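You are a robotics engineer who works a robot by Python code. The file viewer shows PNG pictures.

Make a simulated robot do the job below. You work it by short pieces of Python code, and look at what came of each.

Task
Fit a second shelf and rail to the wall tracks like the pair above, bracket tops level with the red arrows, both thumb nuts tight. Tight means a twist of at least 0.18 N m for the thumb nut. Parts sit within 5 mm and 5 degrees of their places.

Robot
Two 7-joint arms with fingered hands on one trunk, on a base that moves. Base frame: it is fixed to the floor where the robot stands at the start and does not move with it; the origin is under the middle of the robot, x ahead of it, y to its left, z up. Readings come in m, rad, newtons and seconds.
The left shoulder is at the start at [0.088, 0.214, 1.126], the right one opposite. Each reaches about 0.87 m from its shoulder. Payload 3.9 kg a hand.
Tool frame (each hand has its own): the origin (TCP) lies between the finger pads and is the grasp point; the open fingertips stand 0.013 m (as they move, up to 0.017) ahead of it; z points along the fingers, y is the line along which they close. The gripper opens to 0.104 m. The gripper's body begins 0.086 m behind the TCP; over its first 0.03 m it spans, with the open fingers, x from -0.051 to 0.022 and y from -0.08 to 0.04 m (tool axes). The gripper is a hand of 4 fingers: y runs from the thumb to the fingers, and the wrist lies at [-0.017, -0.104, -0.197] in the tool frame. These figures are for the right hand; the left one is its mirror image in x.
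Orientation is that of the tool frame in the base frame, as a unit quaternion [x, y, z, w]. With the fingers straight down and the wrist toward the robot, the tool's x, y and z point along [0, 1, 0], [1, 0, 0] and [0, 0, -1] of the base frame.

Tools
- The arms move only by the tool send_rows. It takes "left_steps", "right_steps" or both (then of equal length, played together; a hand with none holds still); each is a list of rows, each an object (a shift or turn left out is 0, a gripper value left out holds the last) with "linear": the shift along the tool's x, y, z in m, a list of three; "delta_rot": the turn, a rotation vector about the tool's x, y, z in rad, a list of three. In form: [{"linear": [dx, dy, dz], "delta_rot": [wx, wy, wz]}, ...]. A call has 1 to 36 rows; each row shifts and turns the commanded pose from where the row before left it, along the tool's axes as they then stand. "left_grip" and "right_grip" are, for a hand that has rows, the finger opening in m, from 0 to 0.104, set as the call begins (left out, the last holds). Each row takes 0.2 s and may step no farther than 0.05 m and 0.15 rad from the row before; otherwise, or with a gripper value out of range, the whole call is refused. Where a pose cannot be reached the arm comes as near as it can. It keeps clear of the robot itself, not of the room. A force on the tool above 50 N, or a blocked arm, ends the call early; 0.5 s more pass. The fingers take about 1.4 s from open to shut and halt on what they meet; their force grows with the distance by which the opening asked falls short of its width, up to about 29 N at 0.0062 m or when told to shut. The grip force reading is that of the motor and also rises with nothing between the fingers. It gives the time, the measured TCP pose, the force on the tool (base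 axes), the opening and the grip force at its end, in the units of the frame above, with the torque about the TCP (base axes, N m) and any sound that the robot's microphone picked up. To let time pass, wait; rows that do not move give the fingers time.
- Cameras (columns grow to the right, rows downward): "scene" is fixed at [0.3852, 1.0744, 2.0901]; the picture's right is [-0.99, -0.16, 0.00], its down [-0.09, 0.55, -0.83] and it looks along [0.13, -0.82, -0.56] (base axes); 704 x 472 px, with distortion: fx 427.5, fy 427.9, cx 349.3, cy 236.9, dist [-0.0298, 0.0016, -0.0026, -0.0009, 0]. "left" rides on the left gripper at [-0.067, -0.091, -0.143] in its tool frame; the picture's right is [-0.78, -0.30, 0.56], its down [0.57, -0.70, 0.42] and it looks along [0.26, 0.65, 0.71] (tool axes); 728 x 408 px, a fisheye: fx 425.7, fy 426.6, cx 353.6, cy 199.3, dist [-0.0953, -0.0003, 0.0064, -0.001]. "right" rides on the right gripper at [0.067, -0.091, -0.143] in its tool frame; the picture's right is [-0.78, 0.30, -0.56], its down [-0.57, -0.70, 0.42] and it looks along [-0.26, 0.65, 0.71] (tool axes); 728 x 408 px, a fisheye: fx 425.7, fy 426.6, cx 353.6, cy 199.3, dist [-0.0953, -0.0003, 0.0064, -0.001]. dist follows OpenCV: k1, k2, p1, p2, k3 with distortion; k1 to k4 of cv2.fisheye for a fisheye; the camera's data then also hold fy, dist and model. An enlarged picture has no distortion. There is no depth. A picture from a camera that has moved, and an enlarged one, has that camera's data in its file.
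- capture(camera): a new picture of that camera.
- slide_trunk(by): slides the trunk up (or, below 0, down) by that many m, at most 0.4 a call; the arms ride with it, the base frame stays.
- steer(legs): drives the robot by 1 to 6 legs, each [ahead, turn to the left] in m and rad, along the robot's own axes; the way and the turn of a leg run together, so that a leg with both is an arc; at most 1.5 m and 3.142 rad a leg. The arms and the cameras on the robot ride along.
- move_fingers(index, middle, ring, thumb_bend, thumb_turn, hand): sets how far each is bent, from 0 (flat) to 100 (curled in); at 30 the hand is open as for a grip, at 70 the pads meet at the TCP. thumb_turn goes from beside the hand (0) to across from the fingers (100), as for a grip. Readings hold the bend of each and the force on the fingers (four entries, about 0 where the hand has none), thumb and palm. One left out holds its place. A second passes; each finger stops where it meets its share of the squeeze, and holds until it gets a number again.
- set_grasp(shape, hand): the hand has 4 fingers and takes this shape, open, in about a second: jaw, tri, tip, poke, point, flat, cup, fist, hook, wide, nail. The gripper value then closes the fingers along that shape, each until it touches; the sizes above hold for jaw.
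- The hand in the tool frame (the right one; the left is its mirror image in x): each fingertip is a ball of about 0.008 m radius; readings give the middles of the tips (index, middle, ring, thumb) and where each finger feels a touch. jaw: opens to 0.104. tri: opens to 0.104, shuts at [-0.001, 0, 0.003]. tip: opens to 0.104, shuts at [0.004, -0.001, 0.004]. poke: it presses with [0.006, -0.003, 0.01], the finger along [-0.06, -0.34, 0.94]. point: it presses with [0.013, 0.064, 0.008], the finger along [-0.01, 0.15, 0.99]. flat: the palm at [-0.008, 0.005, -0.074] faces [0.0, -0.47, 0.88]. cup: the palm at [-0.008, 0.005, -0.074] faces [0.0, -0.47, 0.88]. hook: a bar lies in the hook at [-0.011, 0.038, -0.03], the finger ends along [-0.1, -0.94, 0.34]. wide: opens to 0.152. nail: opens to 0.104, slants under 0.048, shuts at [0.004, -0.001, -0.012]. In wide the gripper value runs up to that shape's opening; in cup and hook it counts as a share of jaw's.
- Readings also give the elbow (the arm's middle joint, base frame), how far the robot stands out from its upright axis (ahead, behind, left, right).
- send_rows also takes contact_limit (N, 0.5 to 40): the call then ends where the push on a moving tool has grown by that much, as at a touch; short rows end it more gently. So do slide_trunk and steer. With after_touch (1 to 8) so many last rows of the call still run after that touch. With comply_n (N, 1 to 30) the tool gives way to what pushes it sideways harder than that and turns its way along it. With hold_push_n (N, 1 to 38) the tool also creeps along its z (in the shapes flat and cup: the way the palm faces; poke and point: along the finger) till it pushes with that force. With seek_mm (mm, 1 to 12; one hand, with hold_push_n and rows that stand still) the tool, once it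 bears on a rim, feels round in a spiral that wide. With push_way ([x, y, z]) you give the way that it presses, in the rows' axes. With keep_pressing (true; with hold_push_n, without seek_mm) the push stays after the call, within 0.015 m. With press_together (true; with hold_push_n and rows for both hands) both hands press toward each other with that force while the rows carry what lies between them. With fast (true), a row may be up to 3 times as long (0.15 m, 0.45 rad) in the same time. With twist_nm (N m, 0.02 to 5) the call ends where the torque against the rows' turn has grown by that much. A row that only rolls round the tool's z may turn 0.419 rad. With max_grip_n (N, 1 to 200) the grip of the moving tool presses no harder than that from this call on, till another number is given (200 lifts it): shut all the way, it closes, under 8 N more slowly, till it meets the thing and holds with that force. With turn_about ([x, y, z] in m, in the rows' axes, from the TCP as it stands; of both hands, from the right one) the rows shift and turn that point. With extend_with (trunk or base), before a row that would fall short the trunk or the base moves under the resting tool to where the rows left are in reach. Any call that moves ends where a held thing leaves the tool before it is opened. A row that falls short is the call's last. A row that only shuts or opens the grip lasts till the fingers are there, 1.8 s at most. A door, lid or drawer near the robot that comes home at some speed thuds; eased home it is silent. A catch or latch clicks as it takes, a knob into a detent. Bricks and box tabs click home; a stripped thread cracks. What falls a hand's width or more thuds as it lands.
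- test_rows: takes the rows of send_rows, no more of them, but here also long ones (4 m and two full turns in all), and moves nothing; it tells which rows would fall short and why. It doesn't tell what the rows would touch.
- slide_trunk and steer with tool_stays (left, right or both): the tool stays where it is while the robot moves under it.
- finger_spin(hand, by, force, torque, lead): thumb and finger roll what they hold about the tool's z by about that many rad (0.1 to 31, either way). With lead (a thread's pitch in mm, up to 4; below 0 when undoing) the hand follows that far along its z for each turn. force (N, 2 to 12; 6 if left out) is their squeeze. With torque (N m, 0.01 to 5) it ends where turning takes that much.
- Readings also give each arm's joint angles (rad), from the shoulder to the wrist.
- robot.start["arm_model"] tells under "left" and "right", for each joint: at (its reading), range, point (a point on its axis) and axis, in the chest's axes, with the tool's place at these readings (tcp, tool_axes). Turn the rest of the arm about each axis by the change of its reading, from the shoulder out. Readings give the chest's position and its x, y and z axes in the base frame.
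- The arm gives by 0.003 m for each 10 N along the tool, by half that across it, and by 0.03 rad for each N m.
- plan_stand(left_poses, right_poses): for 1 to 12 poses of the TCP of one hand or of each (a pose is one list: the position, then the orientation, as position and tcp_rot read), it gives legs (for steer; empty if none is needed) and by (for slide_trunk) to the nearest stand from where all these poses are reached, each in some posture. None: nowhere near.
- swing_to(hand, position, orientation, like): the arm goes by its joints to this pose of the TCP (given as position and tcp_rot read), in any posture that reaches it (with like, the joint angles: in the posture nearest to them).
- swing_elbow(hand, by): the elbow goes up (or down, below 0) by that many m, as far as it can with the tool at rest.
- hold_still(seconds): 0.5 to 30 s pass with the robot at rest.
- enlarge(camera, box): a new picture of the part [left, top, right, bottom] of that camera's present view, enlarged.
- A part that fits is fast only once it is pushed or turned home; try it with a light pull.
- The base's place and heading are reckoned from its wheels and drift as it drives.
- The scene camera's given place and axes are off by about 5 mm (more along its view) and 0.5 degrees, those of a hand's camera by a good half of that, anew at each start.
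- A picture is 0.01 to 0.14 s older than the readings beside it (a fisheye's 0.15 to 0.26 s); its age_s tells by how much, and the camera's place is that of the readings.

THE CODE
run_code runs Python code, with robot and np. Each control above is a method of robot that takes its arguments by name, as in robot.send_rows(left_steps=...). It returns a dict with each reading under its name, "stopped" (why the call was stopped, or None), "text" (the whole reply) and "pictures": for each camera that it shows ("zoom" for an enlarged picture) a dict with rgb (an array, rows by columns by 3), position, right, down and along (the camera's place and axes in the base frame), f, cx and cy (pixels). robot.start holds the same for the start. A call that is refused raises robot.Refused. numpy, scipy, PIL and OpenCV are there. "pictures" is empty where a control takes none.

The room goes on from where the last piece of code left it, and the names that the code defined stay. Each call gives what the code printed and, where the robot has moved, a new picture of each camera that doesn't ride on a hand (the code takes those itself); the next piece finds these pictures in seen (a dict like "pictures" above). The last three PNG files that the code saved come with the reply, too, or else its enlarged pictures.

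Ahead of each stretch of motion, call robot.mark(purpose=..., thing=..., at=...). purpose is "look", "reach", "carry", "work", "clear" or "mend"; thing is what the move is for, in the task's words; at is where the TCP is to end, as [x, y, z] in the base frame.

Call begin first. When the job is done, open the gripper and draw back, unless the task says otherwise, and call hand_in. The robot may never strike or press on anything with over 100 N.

Request:
begin()

```text
The code runs in /workdir/runs/start0.
clock: 0.0
left_position: [0.5854, 0.1584, 1.3886]
left_tcp_rot: [0.706, 0.708, 0.0, -0.001]
left_wrist_force: [-0.9, -0.1, -0.5]
left_ft_torque: [-0.01, -0.01, -0.03]
left_opening: 0.1038
left_gripper_force: 0.1
left_shape: jaw
left_bend: [30.0, 30.0, 30.0, 30.0, 98.0]
left_finger forces: [0.0, 0.1, 0.1, 0.1, 0.1, 0.0]
left_fingertips: [[-0.0119, 0.0591, 0.0036], [0.0116, 0.0595, 0.0036], [0.0347, 0.0595, -0.0001], [0.0002, -0.0598, 0.0015]]
left_joint angles: [2.04, 0.768, -0.703, 1.03, 1.196, -2.011, 0.609]
left_elbow: [0.3161, 0.2824, 1.2925]
right_position: [0.437, -0.3887, 0.9809]
right_tcp_rot: [0.707, 0.707, -0.001, -0.001]
right_wrist_force: [-0.3, 0.7, 0.5]
right_ft_torque: [-0.02, -0.02, 0.0]
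right_opening: 0.1035
right_gripper_force: 0.0
right_shape: jaw
right_bend: [30.0, 30.0, 30.0, 30.0, 98.0]
right_finger forces: [0.1, 0.1, 0.0, 0.0, 0.0, 0.0]
right_fingertips: [[0.0122, 0.0587, 0.0026], [-0.0108, 0.0607, 0.0049], [-0.0351, 0.0594, 0.0], [0.0002, -0.0599, 0.0007]]
right_joint angles: [-0.155, 1.056, 0.546, 2.423, 1.133, -1.623, 0.476]
right_elbow: [0.0604, -0.4828, 0.9674]
trunk travel left (down, up): [-0.55, 0.39]
robot x, y, heading: [0.0018, 0.0013, -0.003]
stands out: [0.663, 0.235, 0.361, 0.56]
chest position: [0.0001, -0.0009, 1.0966]
chest axes: [[1.0, 0.0, -0.0002], [0.0, 1.0, 0.0001], [0.0002, -0.0001, 1.0]]
at 0 s; pictures: scene
```

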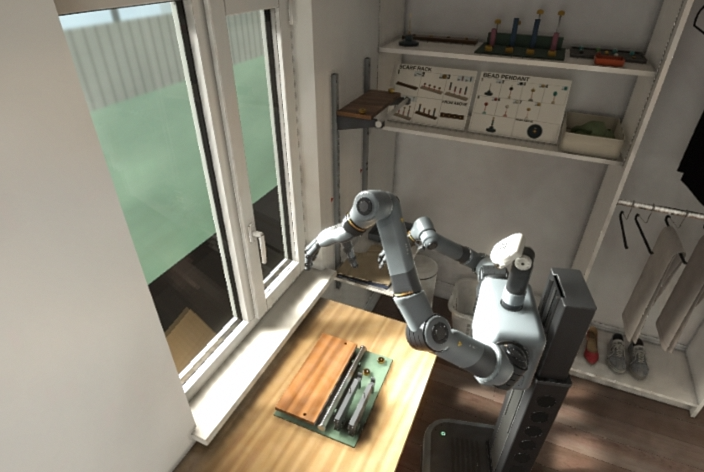

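```python
import numpy as np, json
from PIL import Image
print(robot.start.keys())
for k,v in robot.start.items():
    if k not in('pictures','text'): print(k, v)
p=robot.start['pictures']['scene']
print({k:v for k,v in p.items() if k!='rgb'})
def save(p,name):
    Image.fromarray(np.asarray(p['rgb']).astype(np.uint8)).save(name)
z1=robot.enlarge(camera='scene',box=[260,320,420,460])['pictures']['zoom']; save(z1,'z1.png')
z2=robot.enlarge(camera='scene',box=[300,40,440,160])['pictures']['zoom']; save(z2,'z2.png')
z3=robot.enlarge(camera='scene',box=[290,150,450,320])['pictures']['zoom']; save(z3,'z3.png')
print(z1['rgb'].shape,{k:v for k,v in z1.items() if k!='rgb'})
```

```text
dict_keys(['stopped', 'text', 'clock', 'left_position', 'left_tcp_rot', 'left_wrist_force', 'left_ft_torque', 'left_opening', 'left_gripper_force', 'left_shape', 'left_bend', 'left_finger forces', 'left_fingertips', 'left_joint angles', 'left_elbow', 'right_position', 'right_tcp_rot', 'right_wrist_force', 'right_ft_torque', 'right_opening', 'right_gripper_force', 'right_shape', 'right_bend', 'right_finger forces', 'right_fingertips', 'right_joint angles', 'right_elbow', 'trunk travel left (down, up)', 'robot x, y, heading', 'stands out', 'chest position', 'chest axes', 'pictures', 'arm_model'])
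stopped None
clock 0.0
left_position [0.5854, 0.1584, 1.3886]
left_tcp_rot [0.706, 0.708, 0.0, -0.001]
left_wrist_force [-0.9, -0.1, -0.5]
left_ft_torque [-0.01, -0.01, -0.03]
left_opening 0.1038
left_gripper_force 0.1
left_shape jaw
left_bend [30.0, 30.0, 30.0, 30.0, 98.0]
left_finger forces [0.0, 0.1, 0.1, 0.1, 0.1, 0.0]
left_fingertips [[-0.0119, 0.0591, 0.0036], [0.0116, 0.0595, 0.0036], [0.0347, 0.0595, -0.0001], [0.0002, -0.0598, 0.0015]]
left_joint angles [2.04, 0.768, -0.703, 1.03, 1.196, -2.011, 0.609]
left_elbow [0.3161, 0.2824, 1.2925]
right_position [0.437, -0.3887, 0.9809]
right_tcp_rot [0.707, 0.707, -0.001, -0.001]
right_wrist_force [-0.3, 0.7, 0.5]
right_ft_torque [-0.02, -0.02, 0.0]
right_opening 0.1035
right_gripper_force 0.0
right_shape jaw
right_bend [30.0, 30.0, 30.0, 30.0, 98.0]
right_finger forces [0.1, 0.1, 0.0, 0.0, 0.0, 0.0]
right_fingertips [[0.0122, 0.0587, 0.0026], [-0.0108, 0.0607, 0.0049], [-0.0351, 0.0594, 0.0], [0.0002, -0.0599, 0.0007]]
right_joint angles [-0.155, 1.056, 0.546, 2.423, 1.133, -1.623, 0.476]
right_elbow [0.0604, -0.4828, 0.9674]
trunk travel left (down, up) [-0.55, 0.39]
robot x, y, heading [0.0018, 0.0013, -0.003]
stands out [0.663, 0.235, 0.361, 0.56]
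chest position [0.0001, -0.0009, 1.0966]
chest axes [[1.0, 0.0, -0.0002], [0.0, 1.0, 0.0001], [0.0002, -0.0001, 1.0]]
arm_model {'left': {'at': [2.03959, 0.76829, -0.70267, 1.02922, 1.19625, -2.0101, 0.60895], 'range': [[-1.15192, 2.96706], [-0.40143, 2.56563], [-2.56563, 2.56563], [0.03491, 2.51327], [-2.86234, 2.86234], [-2.00713, 2.00713], [-3.00197, 3.00197]], 'point': [[0.0698, 0.1536, 0.0001], [0.0882, 0.2143, 0.0286], [0.1572, 0.2414, 0.0736], [0.3158, 0.281, 0.1966], [0.3742, 0.2448, 0.2863], [0.4806, 0.1755, 0.4898], [0.5137, 0.1755, 0.4459]], 'axis': [[0.0, -0.9554, -0.2954], [-0.452, -0.2636, 0.8522], [-0.796, -0.3121, -0.5187], [0.5994, -0.5262, -0.6032], [-0.3377, 0.517, -0.7866], [-0.4561, -0.8209, -0.3437], [-0.6016, -0.0001, 0.7988]], 'slides': [False, False, False, False, False, False, False], 'tcp': [0.585, 0.1587, 0.2932], 'tool_axes': [[-0.001, 1.0, -0.0006], [1.0, 0.001, -0.0003], [-0.0003, -0.0006, -1.0]]}, 'right': {'at': [-0.15499, 1.05627, 0.54611, 2.42234, 1.13254, -1.62351, 0.47647], 'range': [[-1.15192, 2.96706], [-0.40143, 2.56563], [-2.56563, 2.56563], [0.03491, 2.51327], [-2.86234, 2.86234], [-2.00713, 2.00713], [-3.00197, 3.00197]], 'point': [[0.0698, -0.1534, 0.0001], [0.0667, -0.2229, 0.0003], [0.0569, -0.2982, -0.0416], [0.061, -0.4827, -0.1299], [0.1528, -0.4564, -0.0694], [0.3322, -0.4049, 0.0812], [0.3653, -0.4049, 0.0372]], 'axis': [[0.0, -0.9553, 0.2956], [-0.988, 0.0457, 0.1474], [-0.1123, -0.868, -0.4837], [-0.4227, -0.3988, 0.8138], [0.6769, 0.4581, 0.5761], [0.3662, -0.8886, 0.2762], [0.602, -0.0001, -0.7985]], 'slides': [False, False, False, False, False, False, False], 'tcp': [0.4367, -0.3882, -0.1154], 'tool_axes': [[0.0001, 1.0, -0.0001], [1.0, -0.0001, 0.0002], [0.0002, -0.0001, -1.0]]}}
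{'position': array([0.3852, 1.0744, 2.0901]), 'right': array([-0.9869, -0.1614,  0.    ]), 'down': array([-0.09  ,  0.5506, -0.8299]), 'along': array([ 0.1339, -0.819 , -0.5579]), 'f': 427.5, 'cx': 349.3, 'cy': 236.9, 'fy': 427.9, 'dist': array([-0.0298,  0.0016, -0.0026, -0.0009,  0.    ]), 'model': 'radial', 'age_s': 0.041}
(474, 704, 3) {'position': array([0.3852, 1.0744, 2.0901]), 'right': array([-0.9869, -0.1614,  0.    ]), 'down': array([-0.09  ,  0.5506, -0.8299]), 'along': array([ 0.1339, -0.819 , -0.5579]), 'f': 1418.3, 'cx': 382.8, 'cy': -276.2, 'age_s': 0.041}
at 0 s; pictures: z1.png, z2.png, z3.png
```

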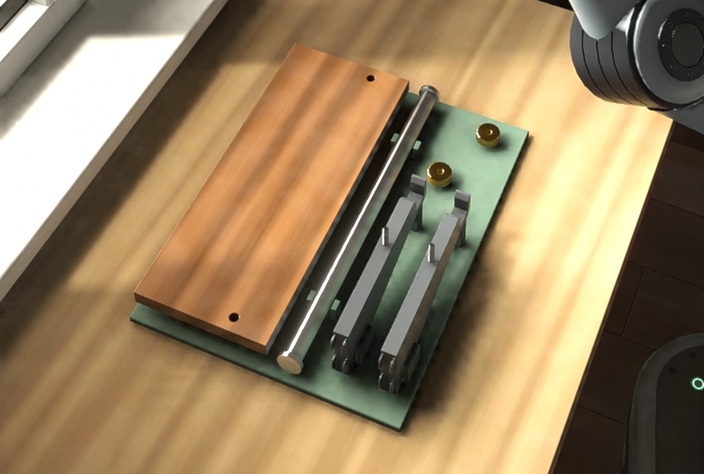

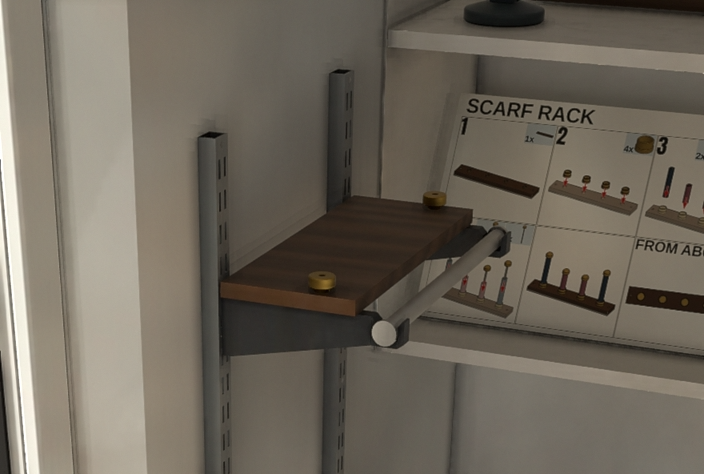

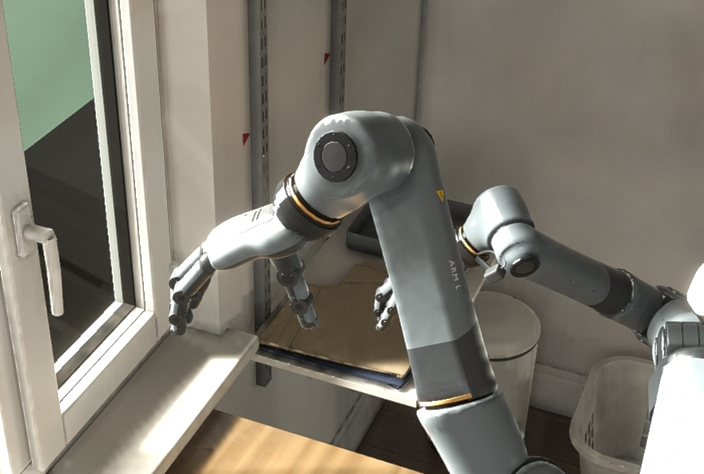

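```python
cl=robot.capture(camera='left')['pictures']['left']; save(cl,'l.png')
cr=robot.capture(camera='right')['pictures']['right']; save(cr,'r.png')
for c in (cl,cr): print({k:v for k,v in c.items() if k!='rgb'})
z=robot.enlarge(camera='scene',box=[325,335,405,445])['pictures']['zoom']; save(z,'z1.png'); print(z['rgb'].shape)
```

```text
{'position': array([0.4947, 0.0911, 1.5336]), 'right': array([-0.2955, -0.7765, -0.5566]), 'down': array([-0.7027,  0.5713, -0.4239]), 'along': array([ 0.6471,  0.2658, -0.7145]), 'f': 425.7, 'cx': 353.6, 'cy': 199.3, 'fy': 426.6, 'dist': array([-0.0953, -0.0003,  0.0064, -0.001 ]), 'model': 'fisheye', 'age_s': 0.259}
{'position': array([ 0.3475, -0.3234,  1.1238]), 'right': array([ 0.296 , -0.7762,  0.5567]), 'down': array([-0.7017, -0.5721, -0.4246]), 'along': array([ 0.648, -0.265, -0.714]), 'f': 425.7, 'cx': 353.6, 'cy': 199.3, 'fy': 426.6, 'dist': array([-0.0953, -0.0003,  0.0064, -0.001 ]), 'model': 'fisheye', 'age_s': 0.196}
(474, 704, 3)
at 0 s; pictures: l.png, r.png, z1.png
```

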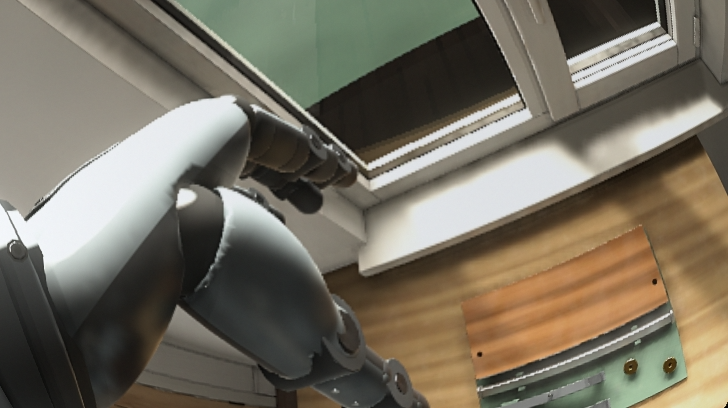

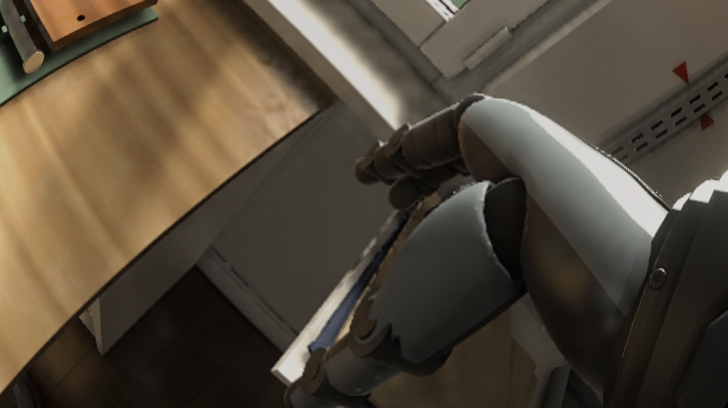

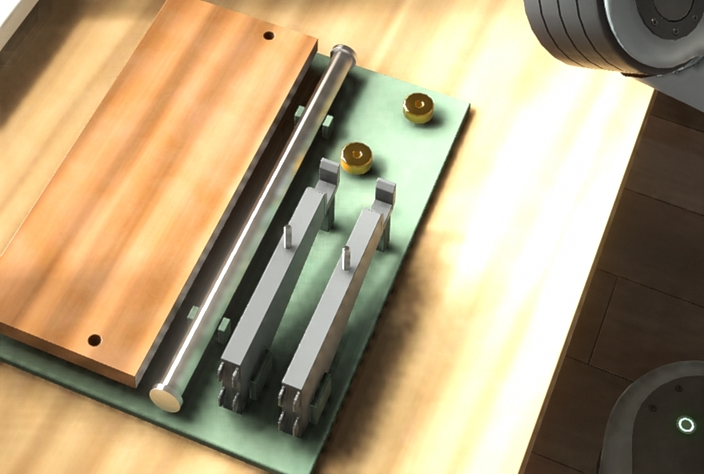

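```python
import cv2
from scipy.spatial.transform import Rotation as Rot
def ray(p,u,v):
    x=(u-p['cx'])/p['f']; y=(v-p['cy'])/p.get('fy',p['f'])
    if 'dist' in p:
        K=np.array([[p['f'],0,p['cx']],[0,p.get('fy',p['f']),p['cy']],[0,0,1.]])
        pt=np.array([[[u,v]]],float)
        if p.get('model')=='fisheye': x,y=cv2.fisheye.undistortPoints(pt,K,np.array(p['dist'],float)).ravel()
        else: x,y=cv2.undistortPoints(pt,K,np.array(p['dist'],float)).ravel()
    d=x*np.array(p['right'])+y*np.array(p['down'])+np.array(p['along'])
    return np.array(p['position'],float), d/np.linalg.norm(d)
def proj(p,P):
    P=np.atleast_2d(np.array(P,float))-np.array(p['position'])
    Q=np.stack([P@np.array(p['right']),P@np.array(p['down']),P@np.array(p['along'])],1)
    K=np.array([[p['f'],0,p['cx']],[0,p.get('fy',p['f']),p['cy']],[0,0,1.]])
    if 'dist' in p:
        if p.get('model')=='fisheye':
            return cv2.fisheye.projectPoints(Q[None],np.zeros(3),np.zeros(3),K,np.array(p['dist'],float))[0].reshape(-1,2)
        return cv2.projectPoints(Q,np.zeros(3),np.zeros(3),K,np.array(p['dist'],float))[0].reshape(-1,2)
    return np.stack([Q[:,0]/Q[:,2]*p['f']+p['cx'],Q[:,1]/Q[:,2]*K[1,1]+p['cy']],1)
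def hit(p,u,v,axis,val):
    o,d=ray(p,u,v); return o+d*(val-o[axis])/d[axis]
def tri(*obs):
    A=np.zeros((3,3)); b=np.zeros(3); rs=[]
    for p,u,v in obs:
        o,d=ray(p,u,v); M=np.eye(3)-np.outer(d,d); A+=M; b+=M@o; rs.append((o,M))
    X=np.linalg.solve(A,b); return X,[round(float(np.linalg.norm(M@(X-o))),4) for o,M in rs]
def zoom(cam,box,name=None):
    z=robot.enlarge(camera=cam,box=[int(b) for b in box])['pictures']['zoom']
    if name: save(z,name)
    return z
np.set_printoptions(precision=4,suppress=True,linewidth=150)
za=zoom('scene',[325,390,385,440],'z1.png')
zb=zoom('scene',[325,85,415,145],'z2.png')
zc=zoom('right',[608,40,728,180],'z3.png')
for z in (za,zb,zc): print(z['rgb'].shape,z['f'],z['cx'],z['cy'])
```

```text
(474, 704, 3) 3954.1 297.7 -1424.0
(474, 704, 3) 3336.7 189.2 1188.2
(728, 728, 3) 778.5 -556.7 657.6
at 0 s; pictures: z1.png, z2.png, z3.png
```

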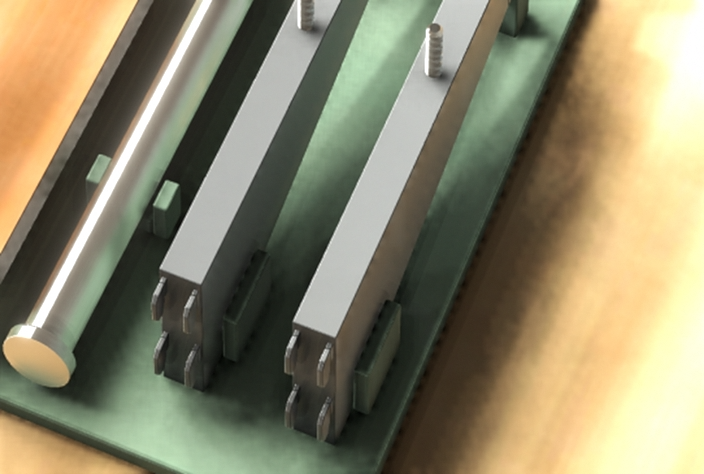

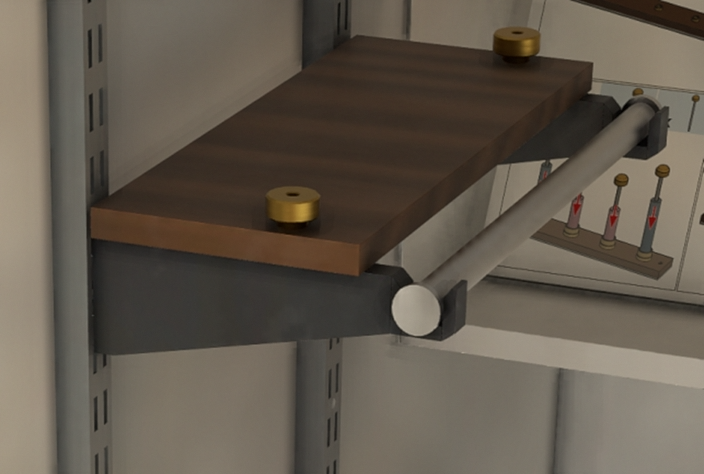

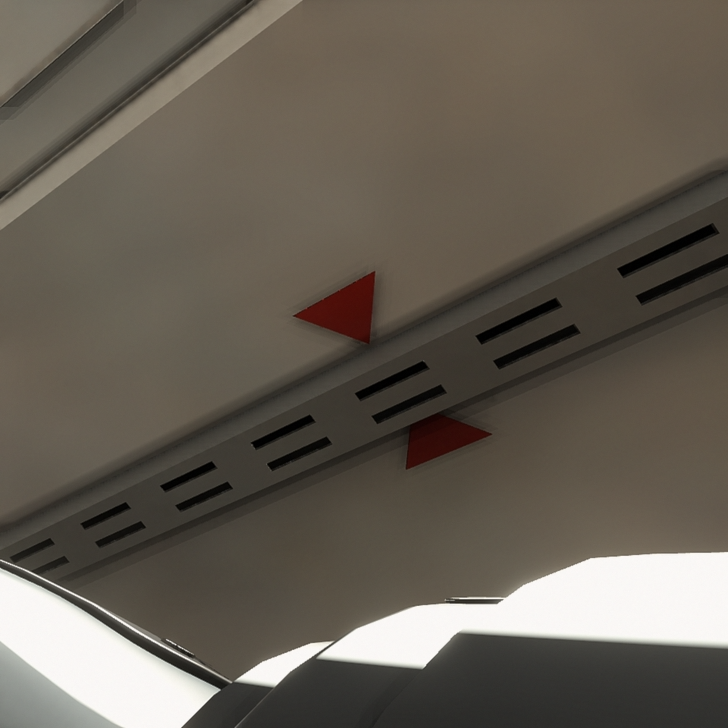

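```python
zd=zoom('scene',[325,160,395,220],'z1.png')
ze=zoom('left',[440,210,728,408],'z2.png')
zf=zoom('right',[0,0,170,110],'z3.png')
for z in (zd,ze,zf): print(z['rgb'].shape,z['f'],z['cx'],z['cy'])
```

```text
(474, 704, 3) 3376.5 267.1 606.5
(728, 728, 3) 343.5 -8.8 -8.8
(728, 728, 3) 680.9 1055.3 740.0
at 0 s; pictures: z1.png, z2.png, z3.png
```

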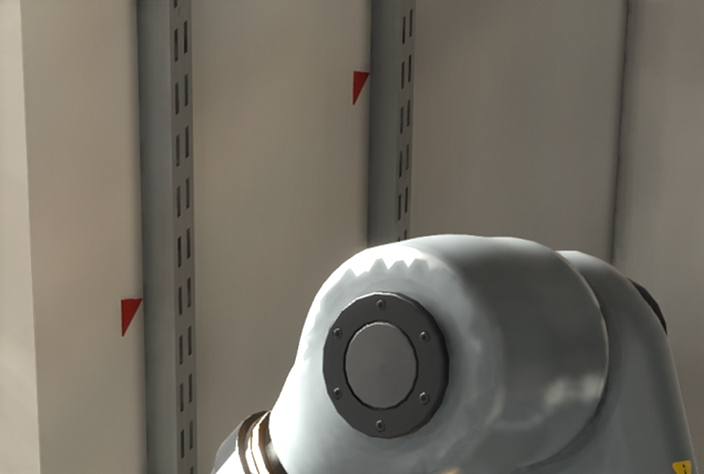

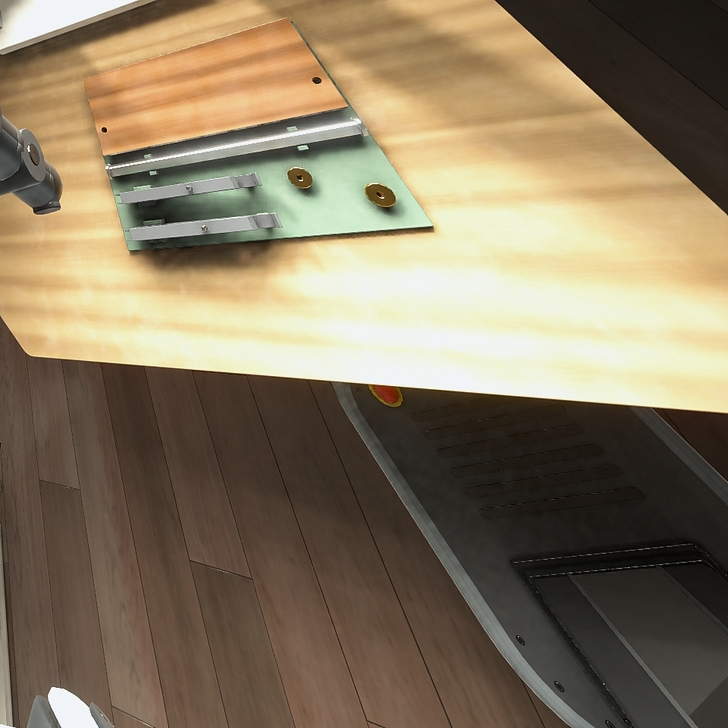

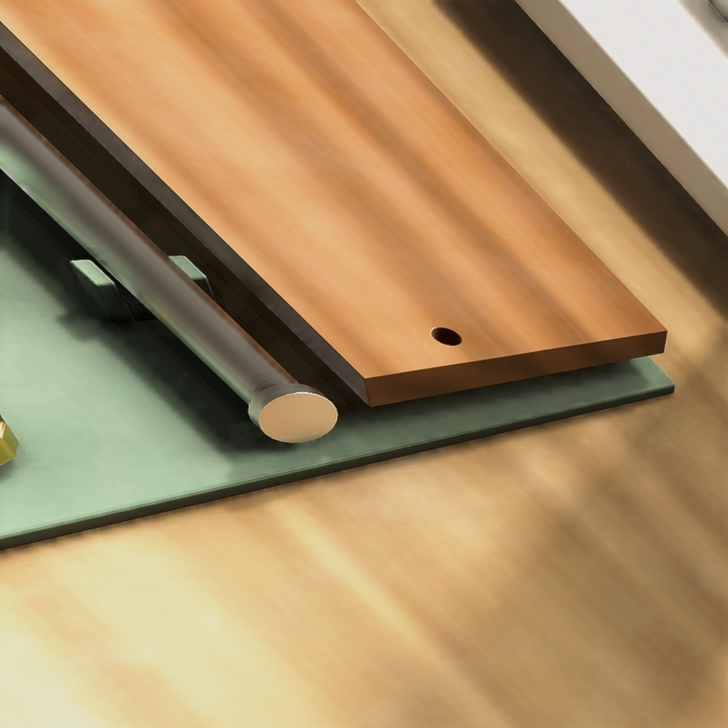

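```python
print('A',tri((z1,297,44),(ze,290,18),(zf,667,331)))
print('B',tri((z1,409,81),(ze,347,106),(zf,365,378)))
print('h1',tri((z1,370.5,78),(ze,316.5,80),(zf,446,336)))
print('h1 lr',tri((ze,316.5,80),(zf,446,336)))
print('h2',tri((z1,234,317),(ze,104,130)))
print('C',tri((z1,267,348),(ze,104,156)))
print('D',tri((z1,135,297),(ze,84,77)))
print('n1',tri((z1,487.5,129),(ze,379,195)))
print('n2',tri((z1,439,169),(ze,299,177)))
print('stud1',tri((z1,385,228),(ze,189,188)))
print('stud2',tri((z1,432,244),(ze,204,227)))
print('arrow tip',tri((zd,142,299),(zc,369,344)))
print('arrow top',tri((zd,121,299),(zc,375,271)))
print('arrow bot',tri((zd,122,337),(zc,294,316)))
print('mat',tri((z1,529,131),(ze,433,227)), tri((z1,402,428),(ze,129,250)))
zg=zoom('left',[455,215,700,400]);
zh=zoom('left',[470,330,640,408],'z1.png')
zi=zoom('left',[590,290,700,400],'z2.png')
```

```text
A (array([ 0.6917, -0.1168,  0.8121]), [0.0143, 0.0058, 0.0117])
B (array([ 0.5497, -0.0794,  0.809 ]), [0.0124, 0.0053, 0.0112])
h1 (array([ 0.5947, -0.0758,  0.8105]), [0.0124, 0.0053, 0.0106])
h1 lr (array([ 0.5953, -0.0805,  0.822 ]), [0.0034, 0.0034])
h2 (array([0.6742, 0.2574, 0.798 ]), [0.0036, 0.0036])
C (array([0.6343, 0.2825, 0.7935]), [0.0035, 0.0035])
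D (array([0.7867, 0.2439, 0.7888]), [0.008, 0.008])
n1 (array([ 0.4446, -0.0381,  0.7768]), [0.001, 0.001])
n2 (array([0.4939, 0.0274, 0.7767]), [0.002, 0.002])
stud1 (array([0.5327, 0.1689, 0.8514]), [0.0017, 0.0017])
stud2 (array([0.4832, 0.1802, 0.8515]), [0.0023, 0.0023])
arrow tip (array([ 0.7305, -0.6056,  1.1559]), [0.0044, 0.0044])
arrow top (array([ 0.7381, -0.583 ,  1.1675]), [0.0044, 0.0044])
arrow bot (array([ 0.7376, -0.5821,  1.1443]), [0.0053, 0.0053])
mat (array([ 0.3964, -0.0636,  0.7526]), [0.0006, 0.0006]) (array([0.4915, 0.3261, 0.7648]), [0.0027, 0.0027])
at 0 s; pictures: z1.png, z2.png
```

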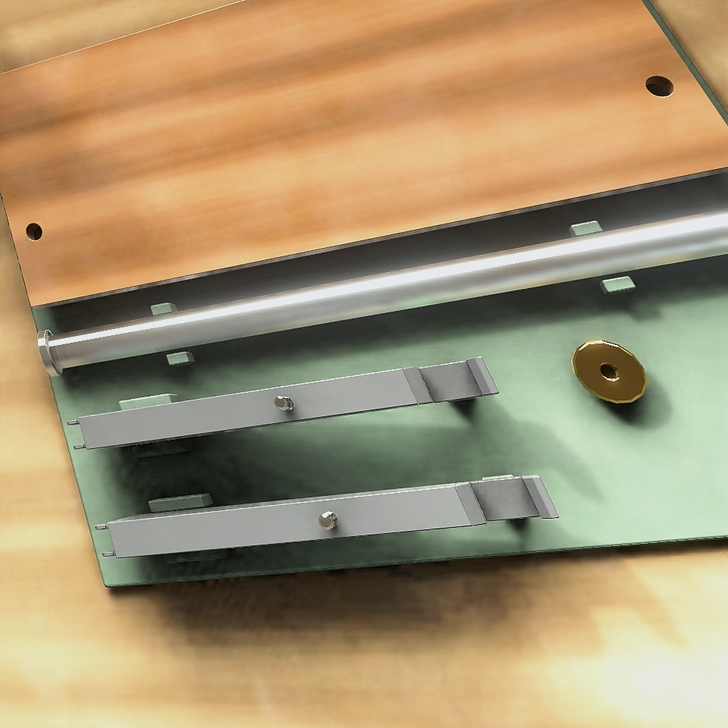

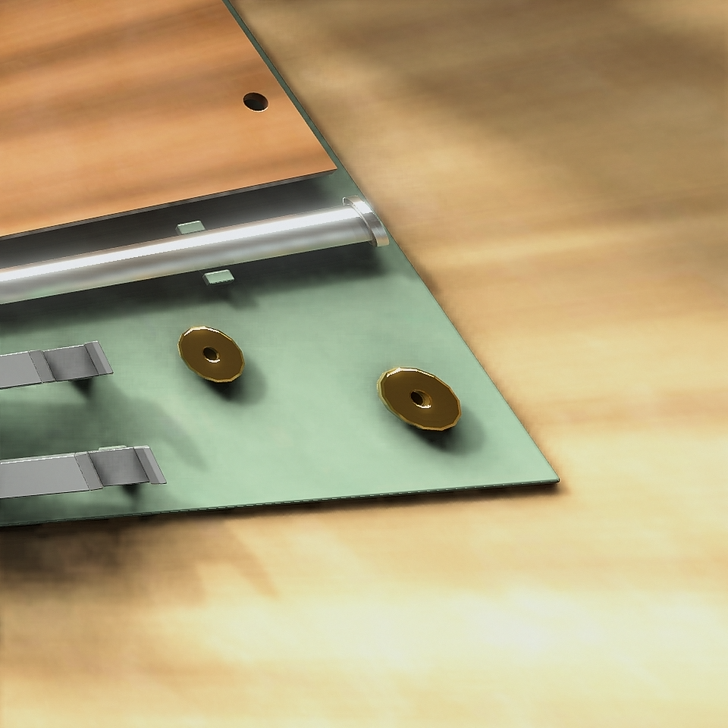

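```python
zj=zoom('scene',[300,200,520,380],'z1.png')
zk=zoom('scene',[380,250,704,472],'z2.png')
zl=zoom('right',[150,0,728,408],'z3.png')
for z in (zj,zk,zl): print(z['rgb'].shape,z['f'],z['cx'],z['cy'])
```

```text
(474, 704, 3) 1114.0 191.5 96.1
(474, 704, 3) 875.1 -54.7 -27.0
(728, 728, 3) 234.1 225.9 225.9
at 0 s; pictures: z1.png, z2.png, z3.png
```

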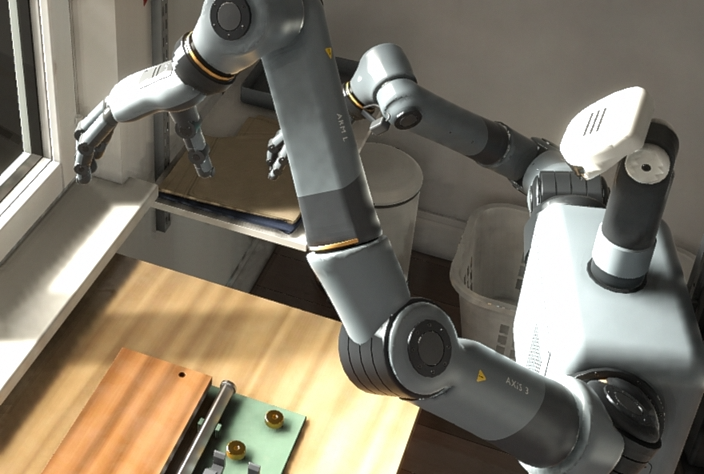

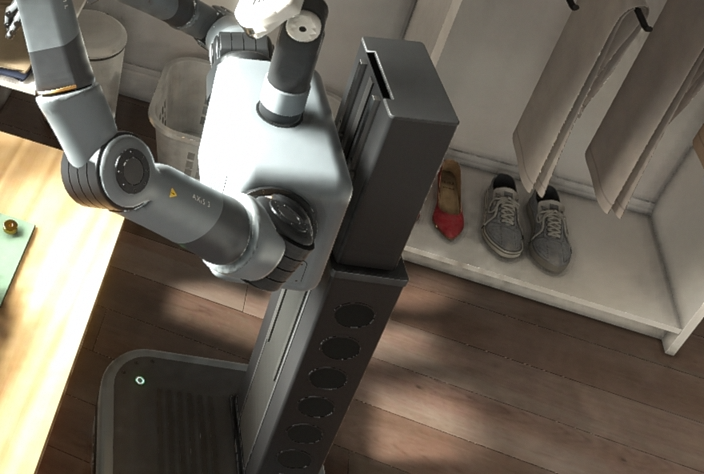

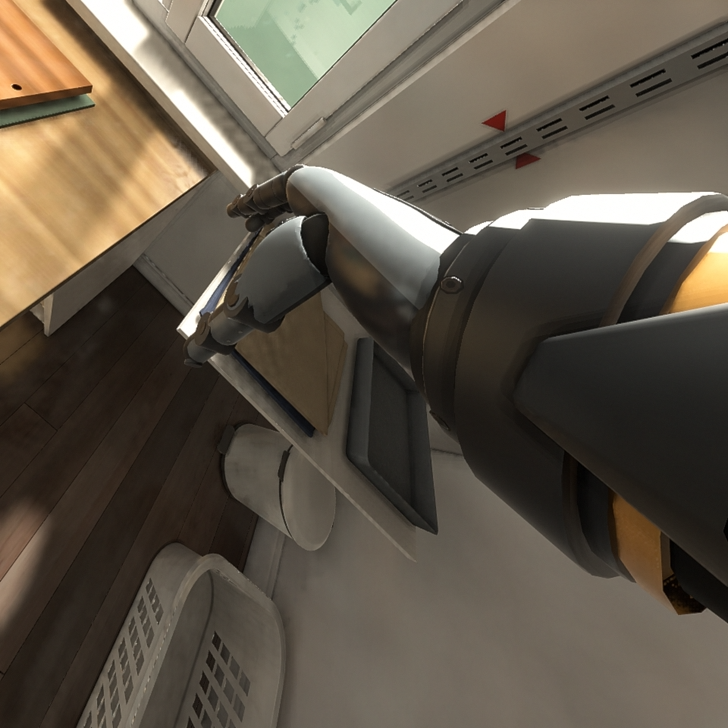

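```python
sc=robot.start['pictures']['scene']
print('table corner wall', tri((zj,113,254),(zl,208,174)))
print('table edge', hit(zj,419,402,2,0.75), hit(zk,124,218,2,0.75), hit(zk,42,470,2,0.75), hit(ze,28,355,2,0.75), hit(ze,727,412,2,0.75))
print('low shelf corner',hit(zl,178,329,2,0.7),hit(zl,416,560,2,0.7), hit(zj,155,203,2,.7),hit(zj,305,243,2,.7))
print('leg',hit(zl,48,337,2,0),hit(zl,135,265,2,0))
print('bin',hit(zl,222,455,2,0.02),hit(zl,228,490,2,0.0),hit(zl,230,425,2,0.0), hit(zj,385,175,2,0.3),hit(zl,310,495,2,0.3))
print('basket',hit(zl,165,548,2,0),hit(zl,80,715,2,0),hit(zl,205,557,2,0.28),hit(zj,455,270,2,0.28))
print('wardrobe',hit(zk,672,352,2,0),hit(zk,405,260,2,0))
print('base',[hit(zk,u,v,2,0.2) for u,v in((98,390),(125,352),(245,365),(98,470))],[hit(ze,u,v,2,0.2) for u,v in((335,385),(555,715),(727,470),(640,408))])
print('sill',tri((zj,157,185),(zl,250,187)))
print('wall base',hit(zl,245,570,2,0),hit(zl,135,265,2,0),hit(zl,180,315,2,0))
def zat(cam,P,half,name=None,ref=None):
    ref=ref or {'scene':sc}.get(cam) or robot.capture(camera=cam)['pictures'][cam]
    u,v=proj(ref,P)[0]; H,W=ref['rgb'].shape[:2]
    hv=half*(474/704 if cam=='scene' else 1)
    return zoom(cam,[max(0,u-half),max(0,v-hv),min(W,u+half),min(H,v+hv)],name)
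s1=zat('scene',[0.52,0.17,0.83],45,'z1.png')
s2=zat('scene',[0.52,-0.02,0.80],45,'z2.png')
s3=zat('scene',[0.70,0.25,0.80],45,'z3.png')
```

```text
table corner wall (array([ 0.763 , -0.363 ,  0.7653]), [0.0053, 0.0053])
table edge [ 0.2277 -0.1207  0.75  ] [ 0.2278 -0.1089  0.75  ] [0.351 0.392 0.75 ] [0.4122 0.5957 0.75  ] [ 0.2212 -0.1342  0.75  ]
low shelf corner [ 0.4638 -0.4729  0.7   ] [ 0.2923 -1.1593  0.7   ] [ 0.7288 -0.5846  0.7   ] [ 0.4299 -0.5146  0.7   ]
leg [ 0.4231 -0.2786  0.    ] [ 0.8143 -0.3898  0.    ]
bin [ 0.3052 -1.1104  0.02  ] [ 0.2142 -1.1912  0.    ] [ 0.407  -1.1305  0.    ] [ 0.2578 -1.2712  0.3   ] [ 0.3045 -1.3111  0.3   ]
basket [ 0.0403 -0.9855  0.    ] [-0.2308 -0.8867  0.    ] [ 0.1181 -0.9449  0.28  ] [ 0.0861 -0.9563  0.28  ]
wardrobe [-1.2658 -0.5537  0.    ] [-0.6574 -0.7466  0.    ]
base [array([ 0.2242, -0.085 ,  0.2   ]), array([ 0.1632, -0.1901,  0.2   ]), array([-0.1117, -0.2017,  0.2   ]), array([0.221 , 0.0929, 0.2   ])] [array([0.15, 0.2 , 0.2 ]), array([-0.2028,  0.1943,  0.2   ]), array([-0.0208, -0.2299,  0.2   ]), array([ 0.048 , -0.2058,  0.2   ])]
sill (array([ 0.6929, -0.4319,  0.8692]), [0.0, 0.0])
wall base [ 0.0352 -1.3399  0.    ] [ 0.8143 -0.3898  0.    ] [ 0.716  -0.7006  0.    ]
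at 0 s; pictures: z1.png, z2.png, z3.png
```

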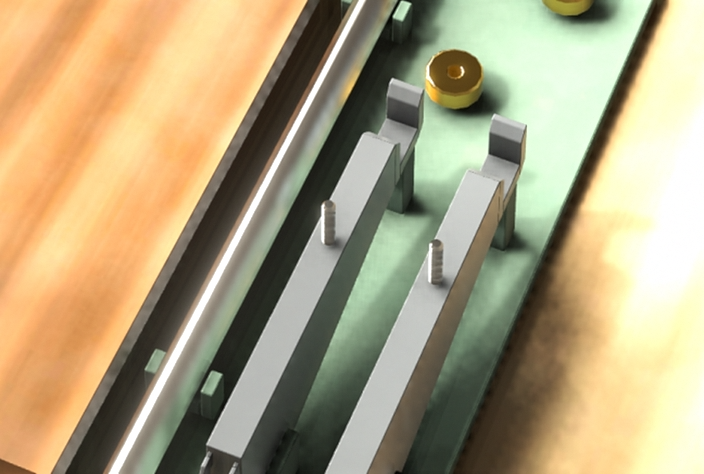

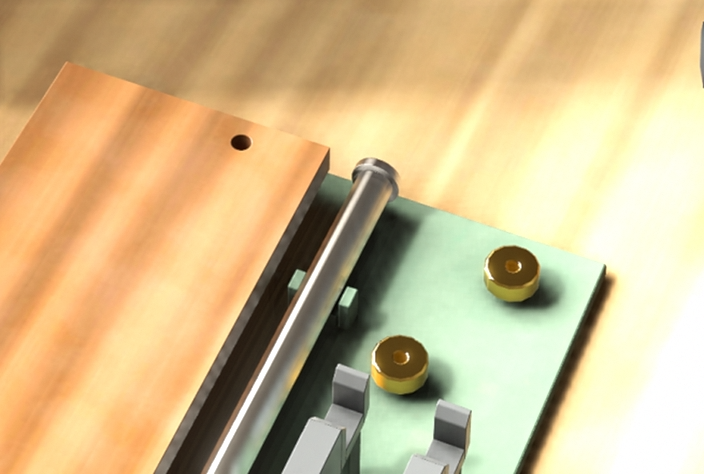

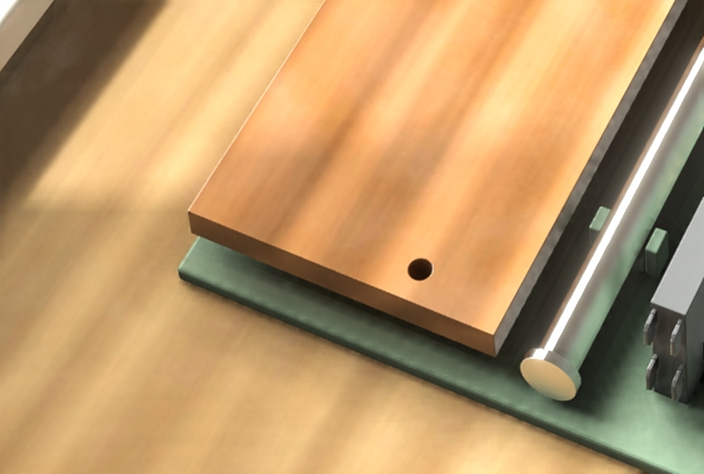

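```python
def tool(r,h):
    return np.array(r[h+'_position'],float), Rot.from_quat(r[h+'_tcp_rot']).as_matrix()
pl,Rl=tool(robot.start,'left')
tipsL=pl+np.array(robot.start['left_fingertips'])@Rl.T
print(tipsL, proj(sc,tipsL))
s4=zat('scene',tipsL.mean(0)+[0,0,0.02],45,'z1.png'); print(proj(s4,tipsL))
l1=zoom('left',[450,225,560,335],'z2.png')
l2=zoom('left',[590,195,700,305],'z3.png')
```

```text
[[0.6445 0.1467 1.3849]
 [0.6449 0.1702 1.3849]
 [0.6448 0.1933 1.3887]
 [0.5256 0.1584 1.3872]] [[311.0943 255.2883]
 [308.9625 260.3008]
 [306.8622 264.3104]
 [352.7135 261.3493]]
[[290.2449 246.459 ]
 [273.5552 285.6345]
 [257.1118 316.9842]
 [615.4886 293.7368]]
at 0 s; pictures: z1.png, z2.png, z3.png
```

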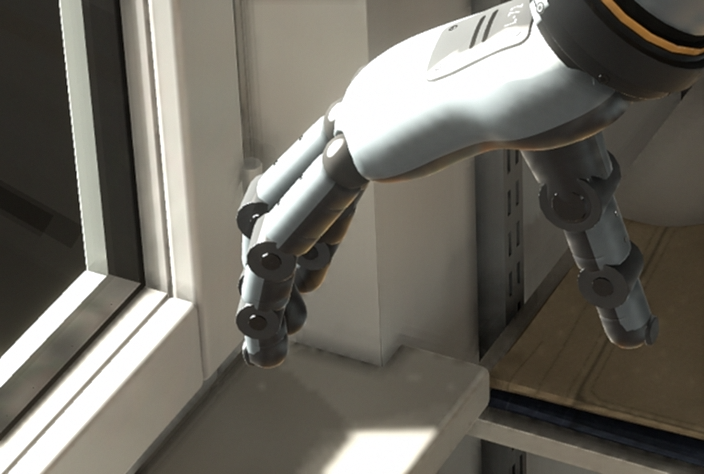

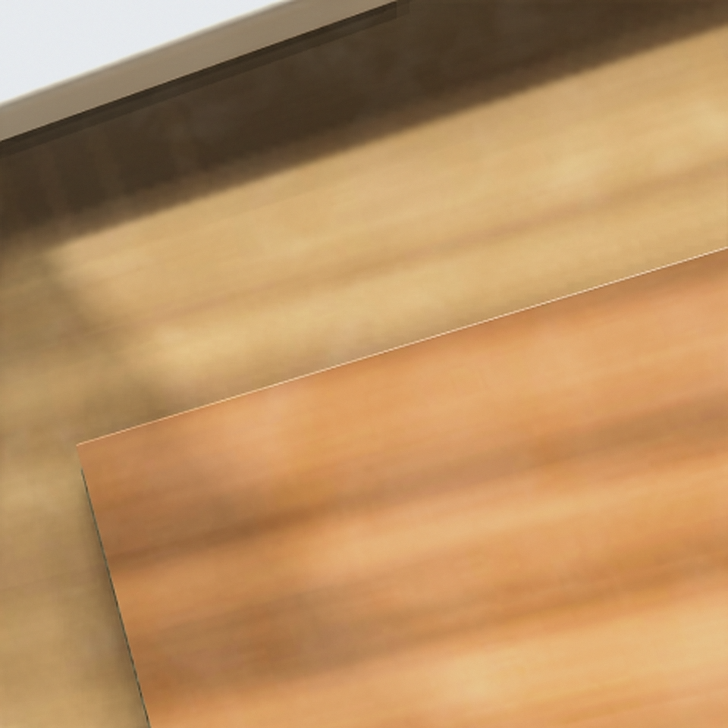

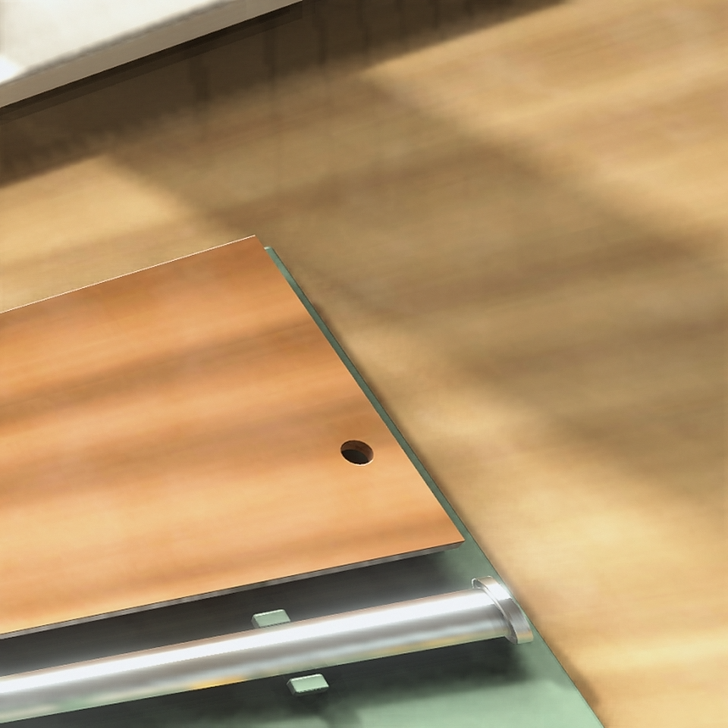

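```python
from scipy.optimize import least_squares
class BA:
    def __init__(s): s.p={}; s.prior={}; s.obs=[]; s.extra=[]
    def add(s,name,val,sig=None):
        s.p[name]=np.atleast_1d(np.array(val,float)).copy()
        if sig is not None: s.prior[name]=(s.p[name].copy(),np.ones(len(s.p[name]))*np.array(sig,float))
    def cam(s,p,cam,P=None,stand=None):
        P=P or s.p; d=P['cam_'+cam]
        R=np.stack([p['right'],p['down'],p['along']],1).astype(float)
        U,_,Vt=np.linalg.svd(R); R=U@Vt
        pos=np.array(p['position'])+R@d[:3]; R=R@Rot.from_rotvec(d[3:]).as_matrix()
        if stand is not None:
            e=P[stand]; Rz=Rot.from_rotvec([0,0,e[2]]).as_matrix(); c=np.array([*s.stands[stand],0])
            pos=Rz@(pos-c)+c+[e[0],e[1],0]; R=Rz@R
        q={k:v for k,v in p.items()}; q.update(position=pos,right=R[:,0],down=R[:,1],along=R[:,2]); return q
    def see(s,p,cam,fn,uv,sig=1.5,name='',stand=None): s.obs.append((p,cam,fn,np.array(uv,float),sig,name,stand))
    def res(s,P,detail=False):
        out=[]; det=[]; cache={}
        for k,(m,sg) in s.prior.items(): out.append((P[k]-m)/sg)
        for p,cam,fn,uv,sig,name,stand in s.obs:
            key=(id(p),stand)
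            if key not in cache: cache[key]=s.cam(p,cam,P,stand)
            X=P[fn] if isinstance(fn,str) else fn(P)
            e=proj(cache[key],X)[0]-uv; out.append(e/sig); det.append((name or fn,cam,e.round(1)))
        for f in s.extra: out.append(np.atleast_1d(f(P)))
        return det if detail else np.concatenate(out)
    def solve(s,show=True):
        keys=list(s.p); sz=[len(s.p[k]) for k in keys]; ix=np.cumsum([0]+sz)
        un=lambda x:{k:x[ix[i]:ix[i+1]] for i,k in enumerate(keys)}
        r=least_squares(lambda x:s.res(un(x)),np.concatenate([s.p[k] for k in keys]),loss='soft_l1',f_scale=2,x_scale=0.01)
        s.p=un(r.x); s.sd=un(np.sqrt(np.abs(np.diag(np.linalg.pinv(r.jac.T@r.jac)))))
        if show:
            print('cost',r.cost,len(r.fun))
            for k in keys: print(k,s.p[k],'+-',s.sd[k])
            print([d for d in s.res(s.p,True) if np.abs(d[2]).max()>3])
ba=BA(); ba.stands={}
ba.add('cam_scene',np.zeros(6),[.005,.005,.008,.008,.008,.008])
ba.add('cam_left',np.zeros(6),[.0025,.0025,.004,.005,.005,.005]); ba.add('cam_right',np.zeros(6),[.0025,.0025,.004,.005,.005,.005])
def fr(o,a,u,v,z): return np.array([o[0]+u*np.cos(a)-v*np.sin(a),o[1]+u*np.sin(a)+v*np.cos(a),o[2]+z])
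# shelf: centre of top, yaw; dims: depth,len,thick, hole from front, hole span
ba.add('shelf',[.665,.085,.8,-.24]); ba.add('sdim',[.15,.38,.016,.035,.343])
def SH(a,b,c=0): return lambda P: fr(P['shelf'],P['shelf'][3],a*P['sdim'][0]/2,b*P['sdim'][1]/2,-c*P['sdim'][2])
def HO(b): return lambda P: fr(P['shelf'],P['shelf'][3],-P['sdim'][0]/2+P['sdim'][3],b*P['sdim'][4]/2,0)
for p,c,f,uv in [(s2,'scene',SH(1,-1),(67,62)),(s2,'scene',SH(-1,-1),(329,148)),(s2,'scene',HO(-1),(240.5,142.5)),
 (s3,'scene',SH(1,1),(189,211)),(s3,'scene',SH(-1,1),(494,335)),(s3,'scene',HO(1),(420.5,269.5)),(s3,'scene',SH(-1,1,1),(495,355)),(s3,'scene',SH(1,1,1),(189,232)),
 (zh,'left',HO(1),(34,231)),(zh,'left',HO(-1),(659,86.5)),(zh,'left',SH(-1,1),(31,306)),(l1,'left',SH(1,1),(77,444)),(l2,'left',SH(1,-1),(255,236)),(l2,'left',SH(-1,-1),(464,541)),(l2,'left',HO(-1),(357,452)),
 (zf,'right',SH(1,-1),(667,331)),(zf,'right',SH(-1,-1),(365,378)),(zf,'right',HO(-1),(446,336)),(zf,'right',SH(1,-1,1),(664,352)),(zf,'right',SH(-1,-1,1),(369,406))]: ba.see(p,c,f,uv,name='shelf%s'%(uv,))
ba.add('mat',[.58,.09,.757,-.24]); ba.add('mdim',[.31,.39])
def MA(a,b): return lambda P: fr(P['mat'],P['mat'][3],a*P['mdim'][0]/2,b*P['mdim'][1]/2,0)
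for p,c,f,uv in [(s2,'scene',MA(-1,-1),(605,265)),(s3,'scene',MA(1,1),(178,271)),(zh,'left',MA(-1,1),(105,586)),(zi,'left',MA(-1,-1),(559,481)),(zf,'right',MA(1,-1),(675,386)),(l2,'left',MA(1,-1),(269,246))]: ba.see(p,c,f,uv,2,name='mat%s'%(uv,))
ba.add('nut1',[.4446,-.038,.777]); ba.add('nut2',[.494,.027,.777])
ba.see(s2,'scene','nut1',(513,266.5)); ba.see(s2,'scene','nut2',(401,357)); ba.see(zi,'left','nut1',(420,398)); ba.see(zi,'left','nut2',(210.5,354))
ba.extra.append(lambda P:(P['nut1'][2]-P['nut2'][2])/.0003)
# brackets: origin at top rear centre, yaw of the kit frame (hooks to +v); dims: width, top length, stud at, stud height, lip at, lip z
ba.add('b1',[.555,.27,.82,-.24]); ba.add('b2',[.505,.28,.82,-.24]); ba.add('bdim',[.02,.17,.11,.03,.21,0.])
def BR(k,f): return lambda P: fr(P[k],P[k][3],*f(P['bdim']))
rear=lambda s:(lambda d:(s*d[0]/2,0,0)); front=lambda s:(lambda d:(s*d[0]/2,-d[1],0)); stb=lambda d:(0,-d[2],0); stt=lambda d:(0,-d[2],d[3]); lip=lambda s:(lambda d:(s*d[0]/2,-d[4],d[5]))
for p,c,k,f,uv,sg in [(za,'scene','b1',rear(1),(160,270),1.5),(za,'scene','b1',rear(-1),(200,285),1.5),(za,'scene','b2',rear(1),(293,321),1.5),(za,'scene','b2',rear(-1),(336,338),1.5),
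 (zh,'left','b1',rear(1),(80,416),1.5),(zh,'left','b1',rear(-1),(87,449),1.5),(zh,'left','b2',rear(1),(108,523),1.5),(zh,'left','b2',rear(-1),(116,557),1.5),
 (zh,'left','b1',front(1),(402,369),1.5),(zh,'left','b1',front(-1),(416,404),1.5),(zh,'left','b2',front(1),(455,484),1.5),(zh,'left','b2',front(-1),(470,525),1.5),
 (s1,'scene','b1',front(1),(361,137),3),(s1,'scene','b1',front(-1),(394,146),3),(s1,'scene','b2',front(1),(466,174),3),(s1,'scene','b2',front(-1),(499,183),3),
 (s1,'scene','b1',stb,(328,241),2),(s1,'scene','b2',stb,(435.5,280),2),(s1,'scene','b1',stt,(328,204),2),(s1,'scene','b2',stt,(435.5,243),2),(zh,'left','b1',stt,(281,402),2),(zh,'left','b2',stt,(326,520),2),
 (s1,'scene','b1',lip(1),(392,79),2),(s1,'scene','b1',lip(-1),(423,88),2),(s1,'scene','b2',lip(1),(494,114),2),(s1,'scene','b2',lip(-1),(526,124),2),
 (zh,'left','b1',lip(1),(482,357),2),(zh,'left','b1',lip(-1),(498,393),2),(zh,'left','b2',lip(1),(540,476),2),(zh,'left','b2',lip(-1),(558,517),2)]: ba.see(p,c,BR(k,f),uv,sg,name=k+str(uv))
ba.extra.append(lambda P:(P['b1'][2]-P['b2'][2])/.0003)
ba.see(s4,'scene',lambda P:tipsL[2],(266,346),4,'ring'); ba.see(s4,'scene',lambda P:tipsL[3],(627,326),4,'thumb')
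# wall: origin = wall point behind track 1 centre at arrow height, yaw; wdim: arrow tip off, arrow base off, half base, track span
ba.add('wall',[.73,-.62,1.155,-.24]); ba.add('wdim',[.0125,.036,.012])
def WA(f): return lambda P: fr(P['wall'],P['wall'][3],*f(P['wdim'],P['sdim'][4]))
for p,c,f,uv in [(zd,'scene',lambda d,s:(0,d[0],0),(142,299)),(zd,'scene',lambda d,s:(0,d[1],d[2]),(121,299)),(zd,'scene',lambda d,s:(0,d[1],-d[2]),(122,337)),
 (zd,'scene',lambda d,s:(0,d[0]-s,0),(369,72)),(zd,'scene',lambda d,s:(0,d[1]-s,d[2]),(354,72)),(zd,'scene',lambda d,s:(0,d[1]-s,-d[2]),(353,105)),
 (zc,'right',lambda d,s:(0,d[0],0),(369,344)),(zc,'right',lambda d,s:(0,d[1],d[2]),(375,271)),(zc,'right',lambda d,s:(0,d[1],-d[2]),(294,316)),
 (zc,'right',lambda d,s:(0,-d[1],d[2]),(492,434)),(zc,'right',lambda d,s:(0,-d[1],-d[2]),(406,468))]: ba.see(p,c,WA(f),uv,name='arrow%s'%(uv,))
ba.solve()
```

```text
cost 13.487609979590292 166
cam_scene [ 0.0028 -0.0015  0.004   0.008  -0.0061 -0.0006] +- [0.0034 0.0025 0.0061 0.0019 0.0028 0.0033]
cam_left [-0.      0.0004  0.0042 -0.0001 -0.0013 -0.0015] +- [0.0022 0.002  0.0022 0.0033 0.0032 0.0032]
cam_right [-0.0022  0.0022 -0.0045 -0.0038 -0.0019 -0.0033] +- [0.0023 0.0025 0.0027 0.0036 0.0036 0.0037]
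shelf [ 0.6664  0.0807  0.8168 -0.2374] +- [0.0021 0.0022 0.003  0.0034]
sdim [0.1496 0.3699 0.0149 0.0429 0.3402] +- [0.0008 0.0017 0.0007 0.0004 0.0016]
mat [ 0.5965  0.0977  0.7851 -0.2367] +- [0.0021 0.0023 0.0033 0.0037]
mdim [0.2993 0.3889] +- [0.0016 0.0019]
nut1 [ 0.4507 -0.0332  0.8019] +- [0.002  0.0024 0.0033]
nut2 [0.4982 0.031  0.8019] +- [0.002  0.0023 0.0033]
b1 [ 0.5621  0.2754  0.8497 -0.238 ] +- [0.002  0.0023 0.0029 0.0039]
b2 [ 0.5133  0.287   0.8496 -0.236 ] +- [0.002  0.0023 0.0029 0.0038]
bdim [ 0.0155  0.1672  0.11    0.0253  0.2026 -0.0013] +- [0.0003 0.0009 0.0007 0.0011 0.001  0.0011]
wall [ 0.7416 -0.6371  1.1609 -0.2547] +- [0.0031 0.0042 0.0026 0.004 ]
wdim [0.0157 0.0416 0.0118] +- [0.0007 0.0005 0.0002]
[]
at 0 s; pictures: none, as the robot has not moved
```

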